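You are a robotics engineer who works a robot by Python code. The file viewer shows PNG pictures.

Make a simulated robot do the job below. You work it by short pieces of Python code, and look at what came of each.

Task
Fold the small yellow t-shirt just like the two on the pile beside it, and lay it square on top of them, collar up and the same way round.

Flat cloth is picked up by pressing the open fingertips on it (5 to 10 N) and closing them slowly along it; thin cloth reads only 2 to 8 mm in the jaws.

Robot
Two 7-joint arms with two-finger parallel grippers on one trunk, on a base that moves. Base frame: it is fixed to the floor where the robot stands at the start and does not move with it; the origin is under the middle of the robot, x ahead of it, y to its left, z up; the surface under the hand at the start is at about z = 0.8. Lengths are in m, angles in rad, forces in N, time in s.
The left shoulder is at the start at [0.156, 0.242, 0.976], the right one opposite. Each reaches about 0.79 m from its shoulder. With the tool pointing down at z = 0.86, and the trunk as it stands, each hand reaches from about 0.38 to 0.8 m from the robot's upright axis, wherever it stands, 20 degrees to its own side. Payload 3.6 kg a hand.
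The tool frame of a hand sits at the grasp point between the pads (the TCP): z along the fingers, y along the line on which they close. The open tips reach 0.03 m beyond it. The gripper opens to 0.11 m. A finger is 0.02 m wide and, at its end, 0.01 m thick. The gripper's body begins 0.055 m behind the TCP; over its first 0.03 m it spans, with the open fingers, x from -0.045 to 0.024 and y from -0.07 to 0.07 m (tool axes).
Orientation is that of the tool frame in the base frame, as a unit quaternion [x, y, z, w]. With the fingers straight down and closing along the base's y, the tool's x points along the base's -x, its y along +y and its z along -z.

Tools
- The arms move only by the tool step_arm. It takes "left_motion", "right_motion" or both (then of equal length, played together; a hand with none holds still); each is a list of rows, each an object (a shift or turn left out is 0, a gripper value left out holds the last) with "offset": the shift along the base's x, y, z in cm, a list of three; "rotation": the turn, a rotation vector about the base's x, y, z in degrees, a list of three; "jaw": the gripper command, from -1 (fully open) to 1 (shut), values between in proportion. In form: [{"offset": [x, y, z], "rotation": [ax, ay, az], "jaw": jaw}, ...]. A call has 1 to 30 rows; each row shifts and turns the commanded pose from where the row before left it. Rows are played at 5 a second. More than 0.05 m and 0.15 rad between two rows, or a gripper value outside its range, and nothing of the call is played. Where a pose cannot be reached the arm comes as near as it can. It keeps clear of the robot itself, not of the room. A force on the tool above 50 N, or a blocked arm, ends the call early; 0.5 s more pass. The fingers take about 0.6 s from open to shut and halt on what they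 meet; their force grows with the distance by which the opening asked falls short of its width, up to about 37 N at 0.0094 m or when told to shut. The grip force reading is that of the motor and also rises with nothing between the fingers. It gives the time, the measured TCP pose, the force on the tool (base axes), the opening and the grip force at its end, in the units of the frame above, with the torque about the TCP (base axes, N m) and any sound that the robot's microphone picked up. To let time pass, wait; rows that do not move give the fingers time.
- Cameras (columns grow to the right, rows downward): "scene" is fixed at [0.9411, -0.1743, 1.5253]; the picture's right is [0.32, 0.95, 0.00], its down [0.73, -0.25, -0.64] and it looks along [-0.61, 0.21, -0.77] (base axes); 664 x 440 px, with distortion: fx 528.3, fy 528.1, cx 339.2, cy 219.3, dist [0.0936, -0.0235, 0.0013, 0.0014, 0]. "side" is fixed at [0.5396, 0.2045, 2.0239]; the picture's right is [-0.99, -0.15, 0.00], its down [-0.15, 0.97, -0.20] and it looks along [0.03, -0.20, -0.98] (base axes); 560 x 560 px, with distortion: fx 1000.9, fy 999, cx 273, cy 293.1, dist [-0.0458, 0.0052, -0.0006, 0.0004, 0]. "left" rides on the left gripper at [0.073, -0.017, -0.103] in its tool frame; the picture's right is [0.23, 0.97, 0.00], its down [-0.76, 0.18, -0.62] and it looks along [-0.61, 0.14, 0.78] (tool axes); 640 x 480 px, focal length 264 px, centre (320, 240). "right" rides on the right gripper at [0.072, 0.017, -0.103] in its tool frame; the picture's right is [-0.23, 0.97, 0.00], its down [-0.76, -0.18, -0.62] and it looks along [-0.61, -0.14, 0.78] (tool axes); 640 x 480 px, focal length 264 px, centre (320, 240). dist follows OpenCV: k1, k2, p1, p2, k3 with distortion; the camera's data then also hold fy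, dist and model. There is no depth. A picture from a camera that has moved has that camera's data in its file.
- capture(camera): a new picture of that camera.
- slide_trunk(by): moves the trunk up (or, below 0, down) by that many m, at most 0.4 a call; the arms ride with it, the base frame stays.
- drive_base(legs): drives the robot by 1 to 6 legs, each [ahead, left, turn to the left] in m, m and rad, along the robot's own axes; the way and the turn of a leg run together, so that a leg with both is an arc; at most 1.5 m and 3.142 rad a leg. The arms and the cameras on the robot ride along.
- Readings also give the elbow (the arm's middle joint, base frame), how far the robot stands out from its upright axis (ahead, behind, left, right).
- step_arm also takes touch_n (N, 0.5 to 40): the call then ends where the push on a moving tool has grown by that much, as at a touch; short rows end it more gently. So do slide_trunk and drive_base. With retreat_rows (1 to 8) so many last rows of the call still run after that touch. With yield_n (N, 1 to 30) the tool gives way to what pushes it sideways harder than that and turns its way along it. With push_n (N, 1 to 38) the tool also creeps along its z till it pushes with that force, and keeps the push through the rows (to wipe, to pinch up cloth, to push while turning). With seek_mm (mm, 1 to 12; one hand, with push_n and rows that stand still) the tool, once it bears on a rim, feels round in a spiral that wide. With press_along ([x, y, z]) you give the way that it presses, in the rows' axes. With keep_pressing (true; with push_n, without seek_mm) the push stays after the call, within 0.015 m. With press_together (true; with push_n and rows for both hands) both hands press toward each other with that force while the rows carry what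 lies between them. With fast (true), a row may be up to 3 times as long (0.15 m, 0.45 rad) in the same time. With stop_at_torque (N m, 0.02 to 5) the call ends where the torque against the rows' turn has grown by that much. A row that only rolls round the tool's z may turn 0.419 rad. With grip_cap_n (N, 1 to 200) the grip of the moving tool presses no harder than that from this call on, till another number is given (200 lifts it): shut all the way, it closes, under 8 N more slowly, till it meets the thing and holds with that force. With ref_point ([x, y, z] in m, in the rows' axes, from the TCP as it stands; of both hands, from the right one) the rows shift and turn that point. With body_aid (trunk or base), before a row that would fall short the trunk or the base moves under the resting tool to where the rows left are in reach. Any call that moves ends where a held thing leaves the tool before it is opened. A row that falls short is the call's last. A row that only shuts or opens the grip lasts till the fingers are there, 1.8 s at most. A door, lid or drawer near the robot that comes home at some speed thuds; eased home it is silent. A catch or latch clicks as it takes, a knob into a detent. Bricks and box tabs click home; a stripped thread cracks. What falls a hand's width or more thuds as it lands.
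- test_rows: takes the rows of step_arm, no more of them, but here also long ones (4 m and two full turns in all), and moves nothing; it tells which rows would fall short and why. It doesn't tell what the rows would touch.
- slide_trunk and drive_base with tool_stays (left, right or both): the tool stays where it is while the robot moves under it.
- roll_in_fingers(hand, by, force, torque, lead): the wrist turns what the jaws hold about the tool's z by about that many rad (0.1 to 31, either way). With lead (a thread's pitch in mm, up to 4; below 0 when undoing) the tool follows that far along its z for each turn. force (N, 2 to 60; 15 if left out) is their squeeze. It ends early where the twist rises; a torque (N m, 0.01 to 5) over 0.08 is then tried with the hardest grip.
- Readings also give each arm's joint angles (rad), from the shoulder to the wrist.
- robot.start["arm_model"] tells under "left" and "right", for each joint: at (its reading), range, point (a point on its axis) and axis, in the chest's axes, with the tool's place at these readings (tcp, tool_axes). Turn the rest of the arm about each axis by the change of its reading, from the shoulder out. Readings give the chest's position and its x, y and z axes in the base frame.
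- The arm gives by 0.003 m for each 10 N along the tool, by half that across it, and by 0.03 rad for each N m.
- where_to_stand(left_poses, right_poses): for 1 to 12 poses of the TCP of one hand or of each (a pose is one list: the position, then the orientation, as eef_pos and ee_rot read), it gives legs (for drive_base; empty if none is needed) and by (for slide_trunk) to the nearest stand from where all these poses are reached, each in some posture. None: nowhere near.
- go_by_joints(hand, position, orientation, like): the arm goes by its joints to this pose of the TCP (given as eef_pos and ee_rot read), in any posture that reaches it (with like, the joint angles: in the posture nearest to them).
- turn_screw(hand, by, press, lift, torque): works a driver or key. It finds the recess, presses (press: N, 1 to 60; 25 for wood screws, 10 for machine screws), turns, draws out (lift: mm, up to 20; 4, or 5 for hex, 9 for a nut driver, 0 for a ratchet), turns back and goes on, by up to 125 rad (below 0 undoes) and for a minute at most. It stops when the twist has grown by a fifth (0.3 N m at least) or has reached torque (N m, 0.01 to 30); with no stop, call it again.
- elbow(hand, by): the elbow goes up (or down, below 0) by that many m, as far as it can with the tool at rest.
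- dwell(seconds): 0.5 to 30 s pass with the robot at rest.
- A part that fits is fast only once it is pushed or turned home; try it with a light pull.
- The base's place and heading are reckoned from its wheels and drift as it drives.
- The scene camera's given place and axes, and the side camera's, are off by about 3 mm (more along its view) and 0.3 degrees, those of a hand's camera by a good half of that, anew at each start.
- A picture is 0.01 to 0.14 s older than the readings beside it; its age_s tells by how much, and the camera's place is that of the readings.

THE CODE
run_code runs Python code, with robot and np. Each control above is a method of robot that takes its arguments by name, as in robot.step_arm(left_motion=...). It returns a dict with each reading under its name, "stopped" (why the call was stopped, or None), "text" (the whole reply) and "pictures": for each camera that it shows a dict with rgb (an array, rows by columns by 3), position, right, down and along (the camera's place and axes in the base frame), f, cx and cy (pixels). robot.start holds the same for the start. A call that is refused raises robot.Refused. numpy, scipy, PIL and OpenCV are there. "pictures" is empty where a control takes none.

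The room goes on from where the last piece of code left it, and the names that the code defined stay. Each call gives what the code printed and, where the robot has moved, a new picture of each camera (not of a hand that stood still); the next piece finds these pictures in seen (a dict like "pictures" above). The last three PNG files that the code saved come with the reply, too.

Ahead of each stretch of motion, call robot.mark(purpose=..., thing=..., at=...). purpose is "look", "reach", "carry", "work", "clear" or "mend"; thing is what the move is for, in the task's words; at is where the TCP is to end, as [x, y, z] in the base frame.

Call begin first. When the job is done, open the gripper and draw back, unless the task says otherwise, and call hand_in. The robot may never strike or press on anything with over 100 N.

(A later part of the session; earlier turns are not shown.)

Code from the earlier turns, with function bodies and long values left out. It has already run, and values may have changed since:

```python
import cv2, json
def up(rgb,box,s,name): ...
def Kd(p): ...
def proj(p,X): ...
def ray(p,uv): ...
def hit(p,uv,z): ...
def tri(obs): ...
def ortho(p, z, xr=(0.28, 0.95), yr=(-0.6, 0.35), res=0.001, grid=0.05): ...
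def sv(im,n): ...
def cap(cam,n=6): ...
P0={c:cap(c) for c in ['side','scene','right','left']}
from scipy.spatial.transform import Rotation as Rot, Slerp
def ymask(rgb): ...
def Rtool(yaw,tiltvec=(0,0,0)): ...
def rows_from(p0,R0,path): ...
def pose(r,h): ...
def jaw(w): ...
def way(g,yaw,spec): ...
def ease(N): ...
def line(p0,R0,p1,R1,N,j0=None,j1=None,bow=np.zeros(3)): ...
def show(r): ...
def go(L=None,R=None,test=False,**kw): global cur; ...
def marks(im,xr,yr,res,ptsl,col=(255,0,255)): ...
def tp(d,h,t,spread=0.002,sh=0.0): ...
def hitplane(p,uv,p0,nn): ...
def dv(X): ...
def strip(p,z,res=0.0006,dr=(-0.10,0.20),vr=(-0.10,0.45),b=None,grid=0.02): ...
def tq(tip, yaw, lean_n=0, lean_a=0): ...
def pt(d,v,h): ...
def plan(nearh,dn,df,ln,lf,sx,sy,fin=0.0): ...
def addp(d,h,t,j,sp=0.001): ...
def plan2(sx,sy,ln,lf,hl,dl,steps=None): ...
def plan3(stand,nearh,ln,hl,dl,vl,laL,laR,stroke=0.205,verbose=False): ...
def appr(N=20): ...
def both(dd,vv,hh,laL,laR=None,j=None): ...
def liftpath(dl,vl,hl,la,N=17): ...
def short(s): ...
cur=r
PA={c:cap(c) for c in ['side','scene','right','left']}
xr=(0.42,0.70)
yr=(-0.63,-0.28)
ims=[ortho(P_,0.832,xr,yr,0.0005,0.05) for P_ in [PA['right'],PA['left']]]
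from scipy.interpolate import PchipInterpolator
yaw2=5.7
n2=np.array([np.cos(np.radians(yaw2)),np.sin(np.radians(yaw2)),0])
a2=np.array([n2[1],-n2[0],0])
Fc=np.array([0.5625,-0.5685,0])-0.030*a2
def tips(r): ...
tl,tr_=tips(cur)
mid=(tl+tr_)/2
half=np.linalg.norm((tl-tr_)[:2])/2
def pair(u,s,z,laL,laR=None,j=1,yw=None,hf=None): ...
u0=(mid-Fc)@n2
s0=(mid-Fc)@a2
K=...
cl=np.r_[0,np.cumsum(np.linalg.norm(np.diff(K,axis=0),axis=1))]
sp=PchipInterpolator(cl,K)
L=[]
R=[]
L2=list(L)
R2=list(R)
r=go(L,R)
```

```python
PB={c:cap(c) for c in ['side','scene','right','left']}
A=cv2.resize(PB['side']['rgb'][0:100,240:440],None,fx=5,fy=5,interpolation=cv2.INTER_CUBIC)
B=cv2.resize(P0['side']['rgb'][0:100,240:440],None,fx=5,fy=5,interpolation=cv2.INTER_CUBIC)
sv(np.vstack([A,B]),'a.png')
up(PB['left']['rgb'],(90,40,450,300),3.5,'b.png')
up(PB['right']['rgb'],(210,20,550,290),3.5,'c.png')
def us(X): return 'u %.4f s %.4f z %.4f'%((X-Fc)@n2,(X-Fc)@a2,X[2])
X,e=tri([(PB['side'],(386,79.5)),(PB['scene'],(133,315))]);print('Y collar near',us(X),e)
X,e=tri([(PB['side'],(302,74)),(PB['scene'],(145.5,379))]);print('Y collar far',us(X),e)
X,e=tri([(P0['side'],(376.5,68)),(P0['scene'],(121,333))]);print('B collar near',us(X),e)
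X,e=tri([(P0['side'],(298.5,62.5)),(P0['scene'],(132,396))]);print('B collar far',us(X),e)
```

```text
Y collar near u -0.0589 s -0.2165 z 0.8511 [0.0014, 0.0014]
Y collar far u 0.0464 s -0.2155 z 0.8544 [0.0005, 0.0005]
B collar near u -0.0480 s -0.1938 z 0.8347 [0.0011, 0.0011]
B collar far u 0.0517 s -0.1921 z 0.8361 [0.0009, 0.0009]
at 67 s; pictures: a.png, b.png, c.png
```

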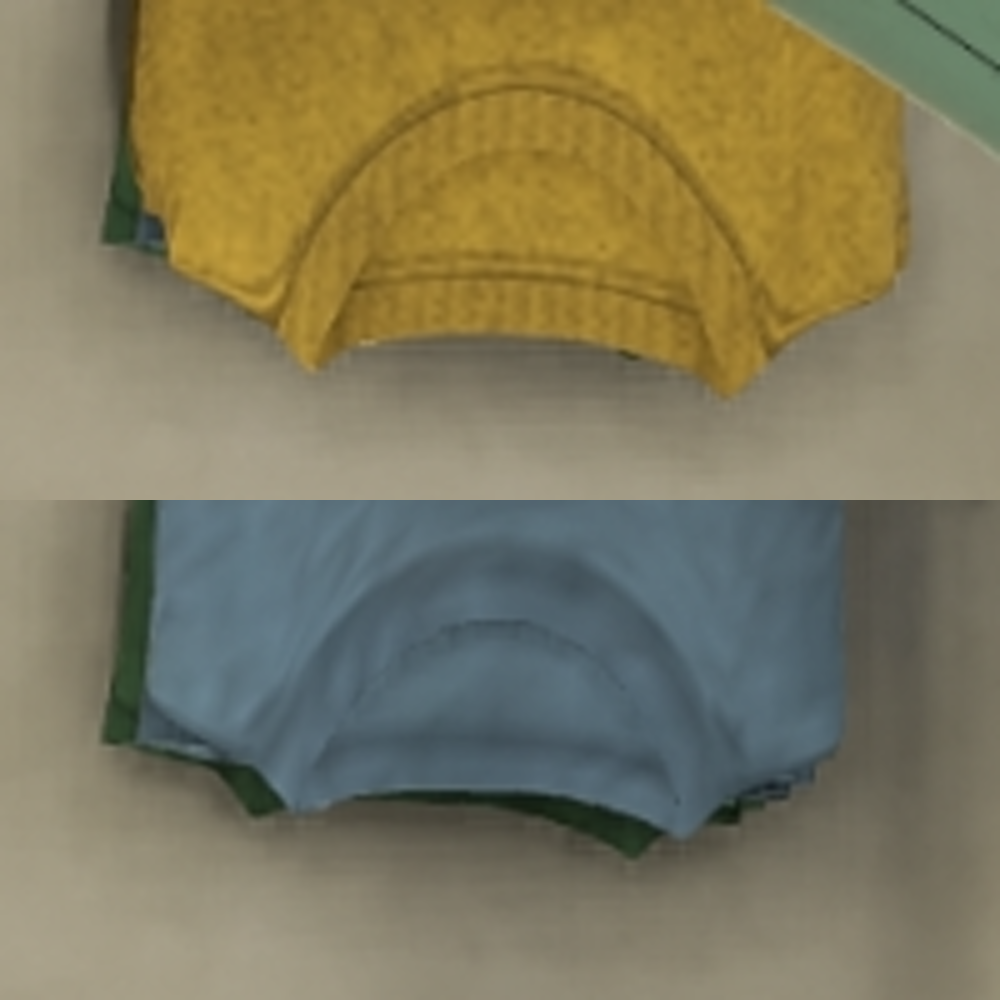

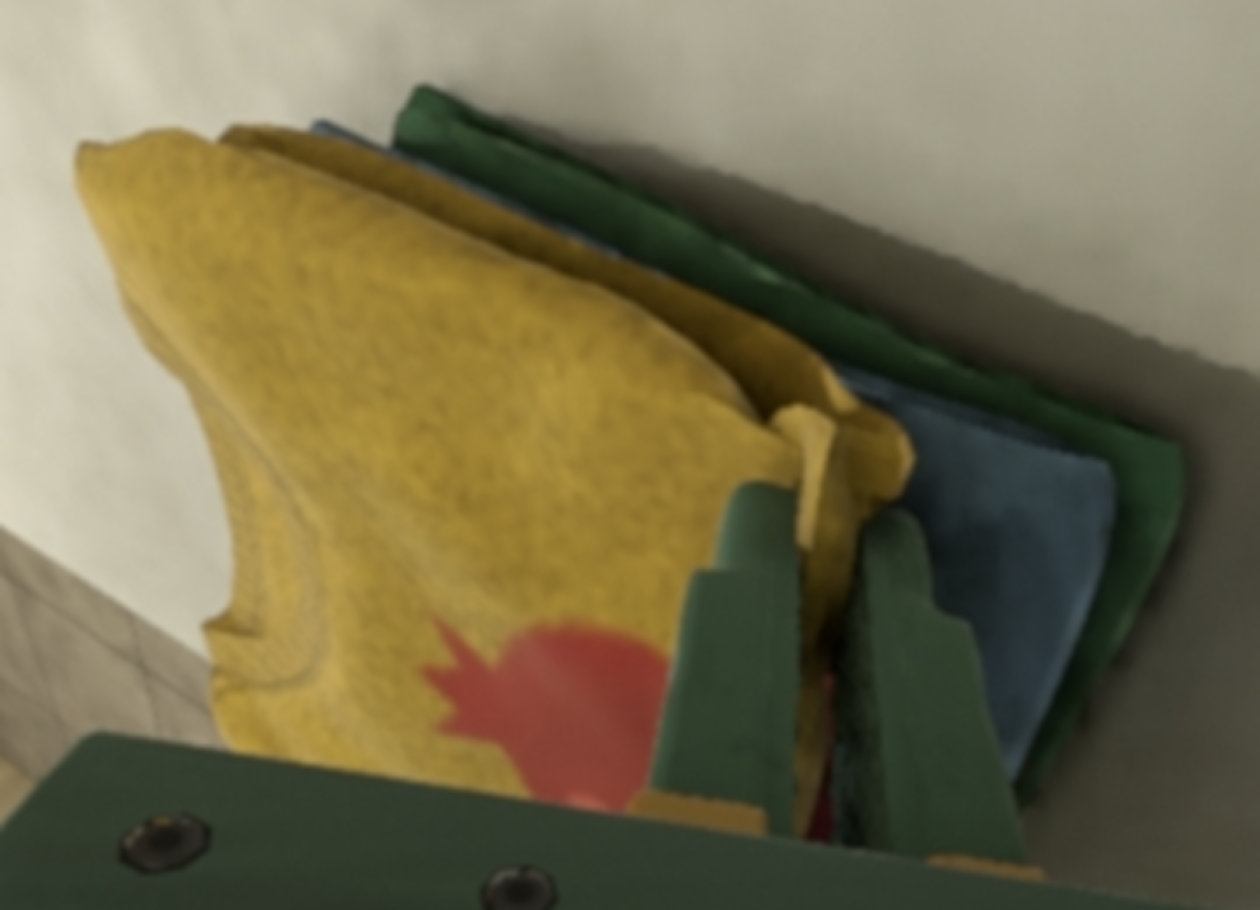

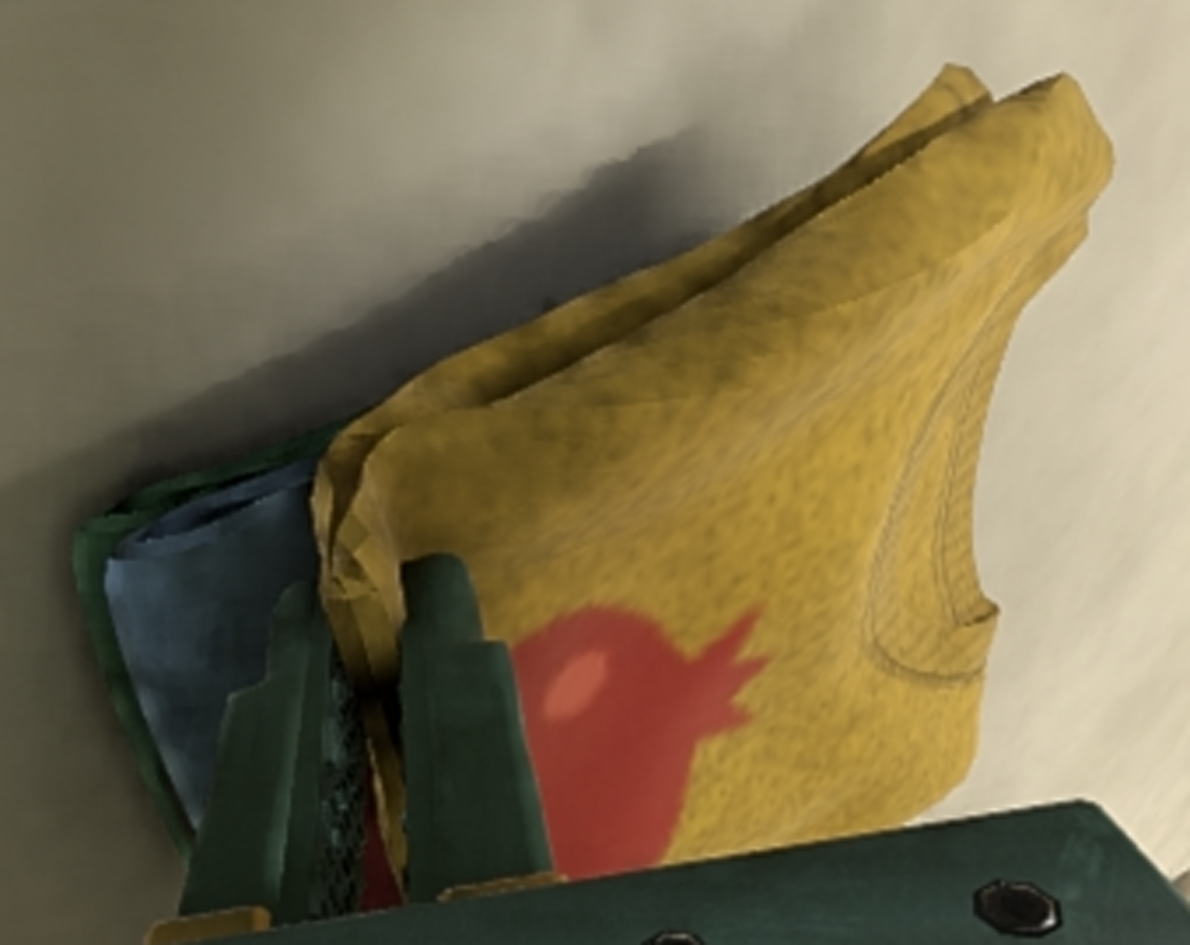

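```python
for nm,uv,z in [('blue corner',(240.5,180),0.830),('green corner',(231,172),0.815),('Y edge at grip',(301,154),0.862),('Y lower edge mid',(365,108),0.845),('Y hem corner',(481,38),0.842),('Y shoulder',(513,41),0.862)]:
    print('R',nm,us(hit(PB['right'],uv,z)))
for nm,uv,z in [('blue corner',(407,172),0.830),('green corner',(427,166),0.815),('Y edge at grip',(330,152),0.860),('Y lower edge mid',(280,118),0.845),('Y hem corner',(157,76),0.842),('Y shoulder',(140,77),0.858),('blue hem',(182,74),0.826),('green hem',(211,64),0.81)]:
    print('L',nm,us(hit(PB['left'],uv,z)))
X,e=tri([(PB['right'],(240.5,180)),(PA['right'],(84.5,147))]);print('blue near corner',us(X),e)
X,e=tri([(PB['left'],(407,172)),(PA['left'],(550,159))]);print('blue far corner',us(X),e)
for t_ in tips(cur):print(us(t_))
```

```text
R blue corner u -0.0818 s 0.0125 z 0.8300
R green corner u -0.0832 s 0.0147 z 0.8150
R Y edge at grip u -0.0948 s -0.0205 z 0.8620
R Y lower edge mid u -0.0972 s -0.0758 z 0.8450
R Y hem corner u -0.1079 s -0.1788 z 0.8420
R Y shoulder u -0.1044 s -0.1835 z 0.8620
L blue corner u 0.0880 s 0.0150 z 0.8300
L green corner u 0.0915 s 0.0238 z 0.8150
L Y edge at grip u 0.0920 s -0.0262 z 0.8600
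L Y lower edge mid u 0.0944 s -0.0711 z 0.8450
L Y hem corner u 0.0881 s -0.1873 z 0.8420
L Y shoulder u 0.0884 s -0.1837 z 0.8580
L blue hem u 0.0917 s -0.1791 z 0.8260
L green hem u 0.1027 s -0.1644 z 0.8100
blue near corner u -0.0861 s 0.0127 z 0.8372 [0.0011, 0.0011]
blue far corner u 0.0917 s 0.0159 z 0.8429 [0.0005, 0.0005]
u 0.0716 s -0.0215 z 0.8730
u -0.0714 s -0.0217 z 0.8727
at 67 s; pictures: none, as the robot has not moved
```

```python
L=[];R=[]
for e in ease(7):
    l,rr=pair(0.007*min(1,e*1.4),-0.0215+0.021*e,0.873-0.021*e,28+2*e);L.append(l);R.append(rr)
tt=go(L,R,test=True);print(tt)
if 'every row' in tt:
    r=go(L,R);show(r)
    PC={c:cap(c,4) for c in ['side','scene','right','left']}
    A=cv2.resize(PC['side']['rgb'][0:100,240:440],None,fx=5,fy=5,interpolation=cv2.INTER_CUBIC)
    sv(np.vstack([A,B]),'a.png')
    for t_ in tips(cur):print(us(t_))
```

```text
every row is in reach
None t 68.9
left [ 0.6382 -0.5443  0.8797] [ 0.964  0.047 -0.014 -0.26 ] F [-0.2, 2.2, 5.7] open 0.0088 grip 12.4 q [2.316, -0.365, -1.946, 0.82, -2.199, 2.524, 0.141]
right [ 0.4951 -0.559   0.8795] [-0.043  0.964  0.261  0.013] F [-0.4, 1.5, 3.6] open 0.0088 grip 12.6 q [1.843, 0.719, -1.169, 2.323, -1.92, 1.597, -2.084]
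u 0.0777 s -0.0017 z 0.8538
u -0.0645 s -0.0012 z 0.8536
at 70 s; pictures: scene, right, left, side, a.png
```

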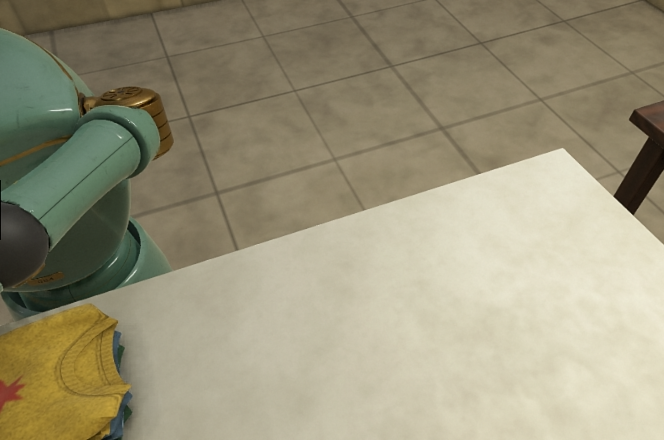

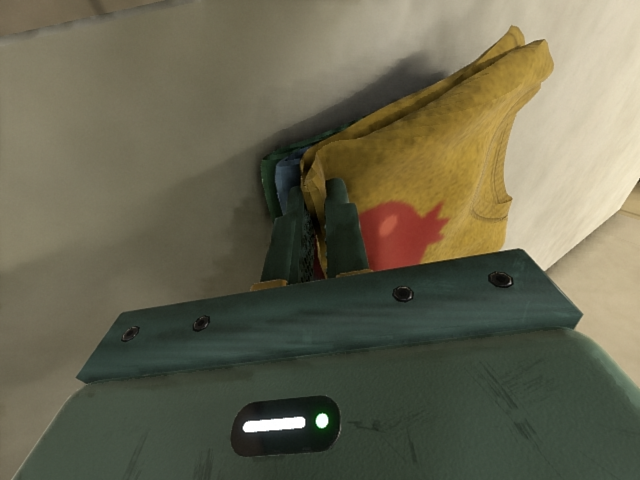

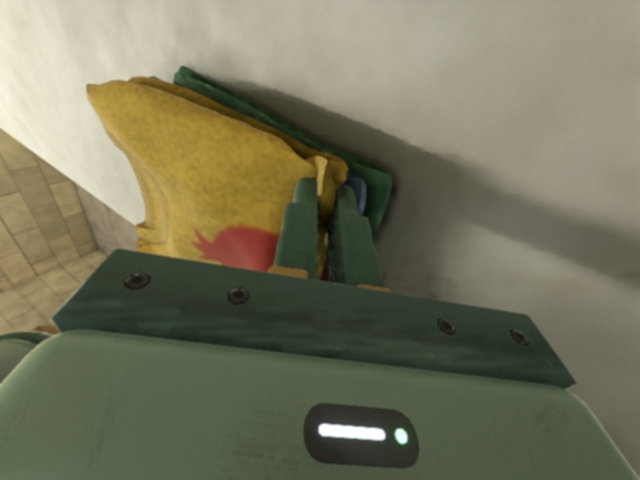

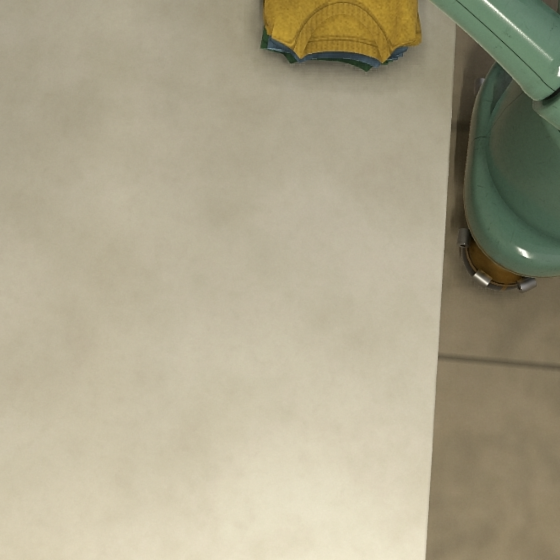

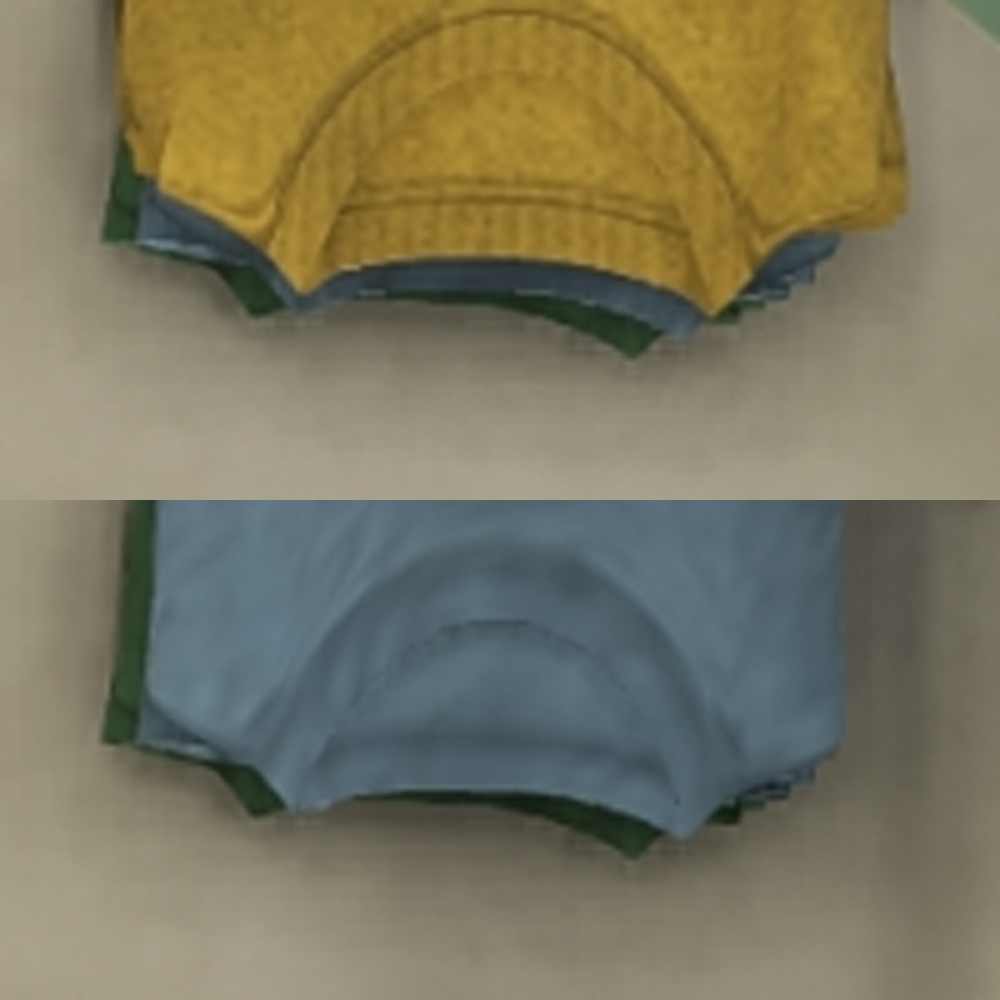

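```python
def relpath(smax,lam):
    L=[];R=[]
    def ad(u,s,z,la,j,hf=None):
        l,rr=pair(u,s,z,la,j=j,hf=hf);L.append(l);R.append(rr)
    ad(0.0066,-0.0015,0.857,30,1)
    for i,w in enumerate([0.018,0.030,0.042,0.054,0.064]):
        ad(0.0066,-0.0015+0.001*i,0.858+(w-0.009)/2*0.5,30-0.4*i,jaw(w))
    ad(0.0066,0.004,0.875,27.5,jaw(0.068))
    for e in ease(12):
        ad(0.0066-0.02*e*e,0.004+smax*min(1,e*3),0.875+0.145*e,27.5+(lam-27.5)*min(1,e*1.5),jaw(0.068+0.042*e),half+0.008*e)
    return L,R
for smax,lam in [(0.02,5),(0.012,0)]:
    L,R=relpath(smax,lam);tt=go(L,R,test=True);print(smax,short(tt))
    if 'every row' in tt: break
if 'every row' in tt:
    robot.mark(purpose='clear',thing='small yellow t-shirt (let go on the pile)',at=[float(x) for x in L[-1][0]])
    r=go(L,R);show(r)
```

```text
0.02 every row is in reach
None t 76.3
left [ 0.6292 -0.5593  1.0485] [ 0.998  0.049 -0.004 -0.043] F [0.0, -0.3, 0.0] open 0.1099 grip 0.2 q [2.557, -0.211, -1.609, 0.763, -2.089, 2.536, 0.103]
right [ 0.4683 -0.5754  1.0489] [-0.045  0.998  0.043  0.024] F [0.0, -0.1, 0.1] open 0.1099 grip 0.0 q [2.51, 0.466, -1.225, 1.95, -1.735, 2.255, -2.36]
at 76 s; pictures: scene, right, left, side
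```

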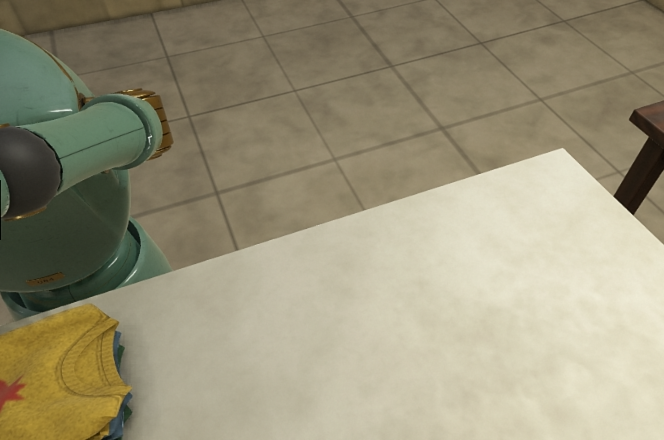

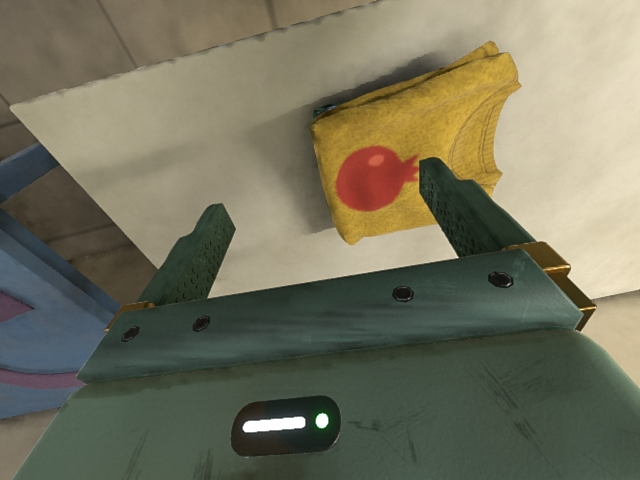

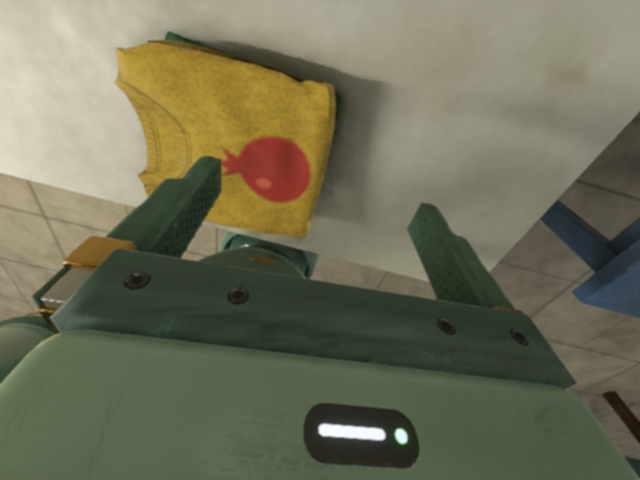

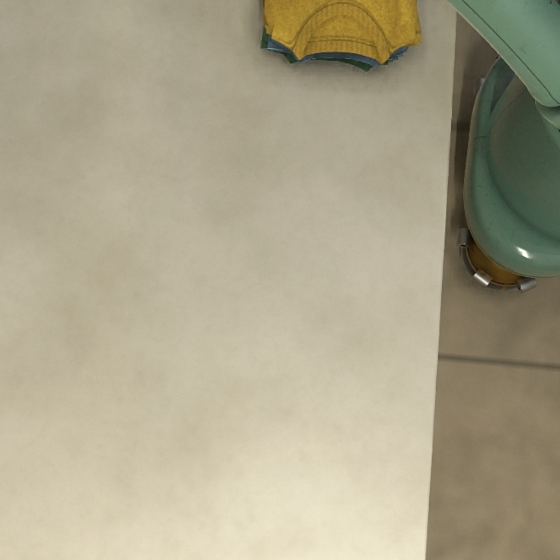

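```python
PD={c:cap(c) for c in ['side','scene','right','left']}
up(PD['left']['rgb'],(100,20,360,250),4.5,'a.png')
up(PD['right']['rgb'],(290,25,550,255),4.5,'b.png')
for nm,ul,ur in [('highlight',(264,183),(376,160)),('fold far',(333,85),(352,244)),('fold near',(303,238),(312,125)),('collar far',(116,82),(502,173)),('collar near',(139,175),(521,86))]:
    X,e=tri([(PD['left'],ul),(PD['right'],ur)]);print(nm,us(X),e)
xr=(0.42,0.70);yr=(-0.62,-0.31);res=0.0006
blue=np.array([[0.451,-0.381],[0.475,-0.568],[0.648,-0.553],[0.632,-0.356]])
ims=[]
for c in ['right','left']:
    im=ortho(PD[c],0.858,xr,yr,res,0.05)
    pl=np.array([[(yr[1]-q[1])/res,(xr[1]-q[0])/res] for q in blue]).round().astype(np.int32)
    cv2.polylines(im,[pl],True,(0,0,255),1);ims.append(im)
sv(np.hstack(ims),'c.png')
```

```text
highlight u -0.0227 s -0.0405 z 0.8555 [0.0007, 0.0007]
fold far u 0.1000 s 0.0124 z 0.8567 [0.0044, 0.0044]
fold near u -0.0849 s 0.0227 z 0.8663 [0.0004, 0.0004]
collar far u 0.0477 s -0.2074 z 0.8470 [0.0004, 0.0004]
collar near u -0.0589 s -0.2037 z 0.8486 [0.0002, 0.0002]
at 76 s; pictures: a.png, b.png, c.png
```

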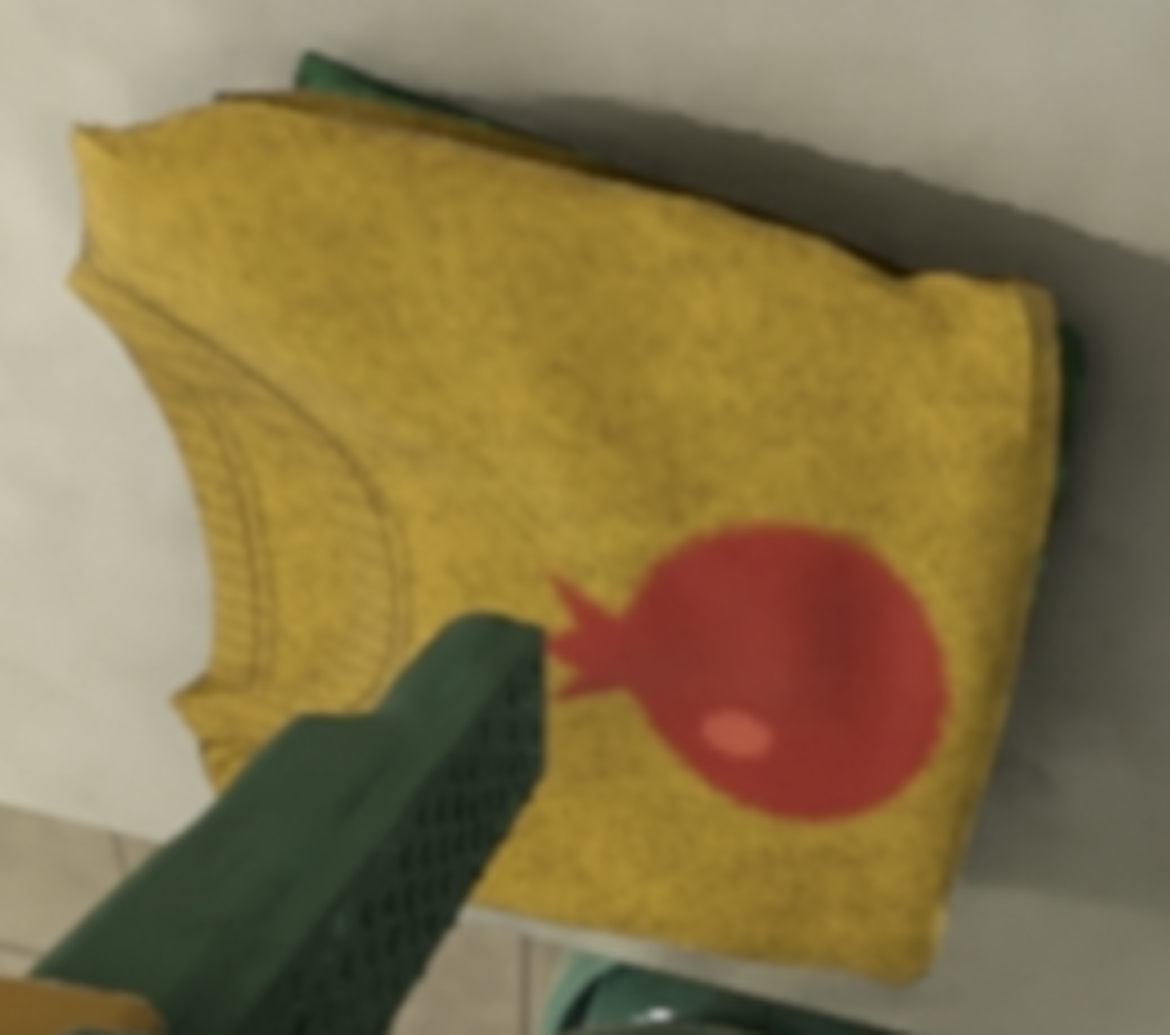

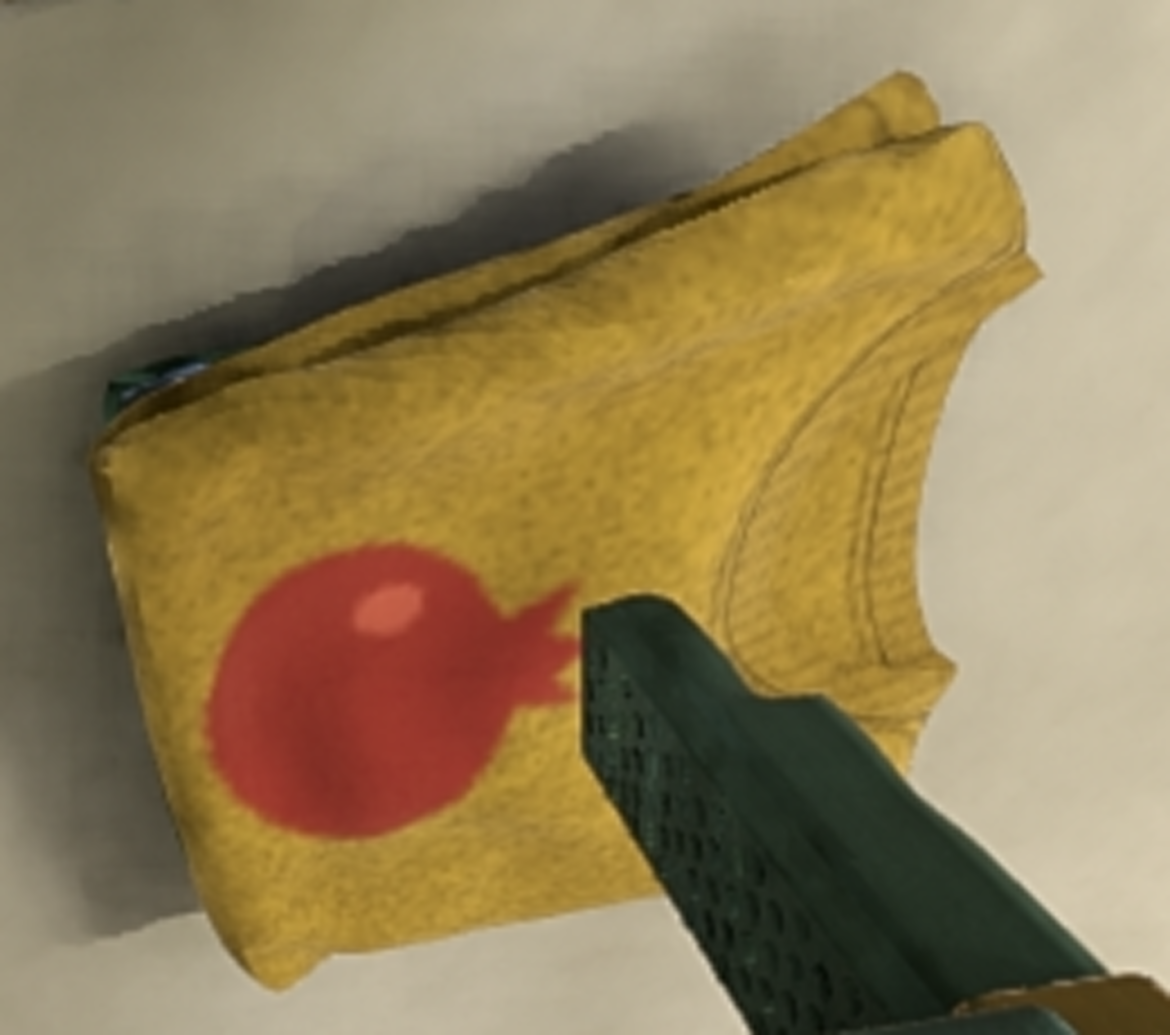

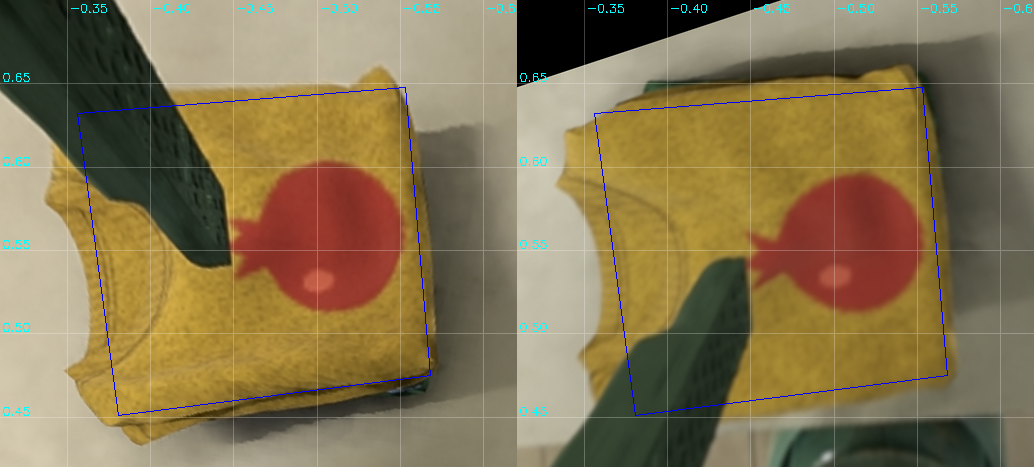

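Request:
hand_in()

```text
Handed in.
```

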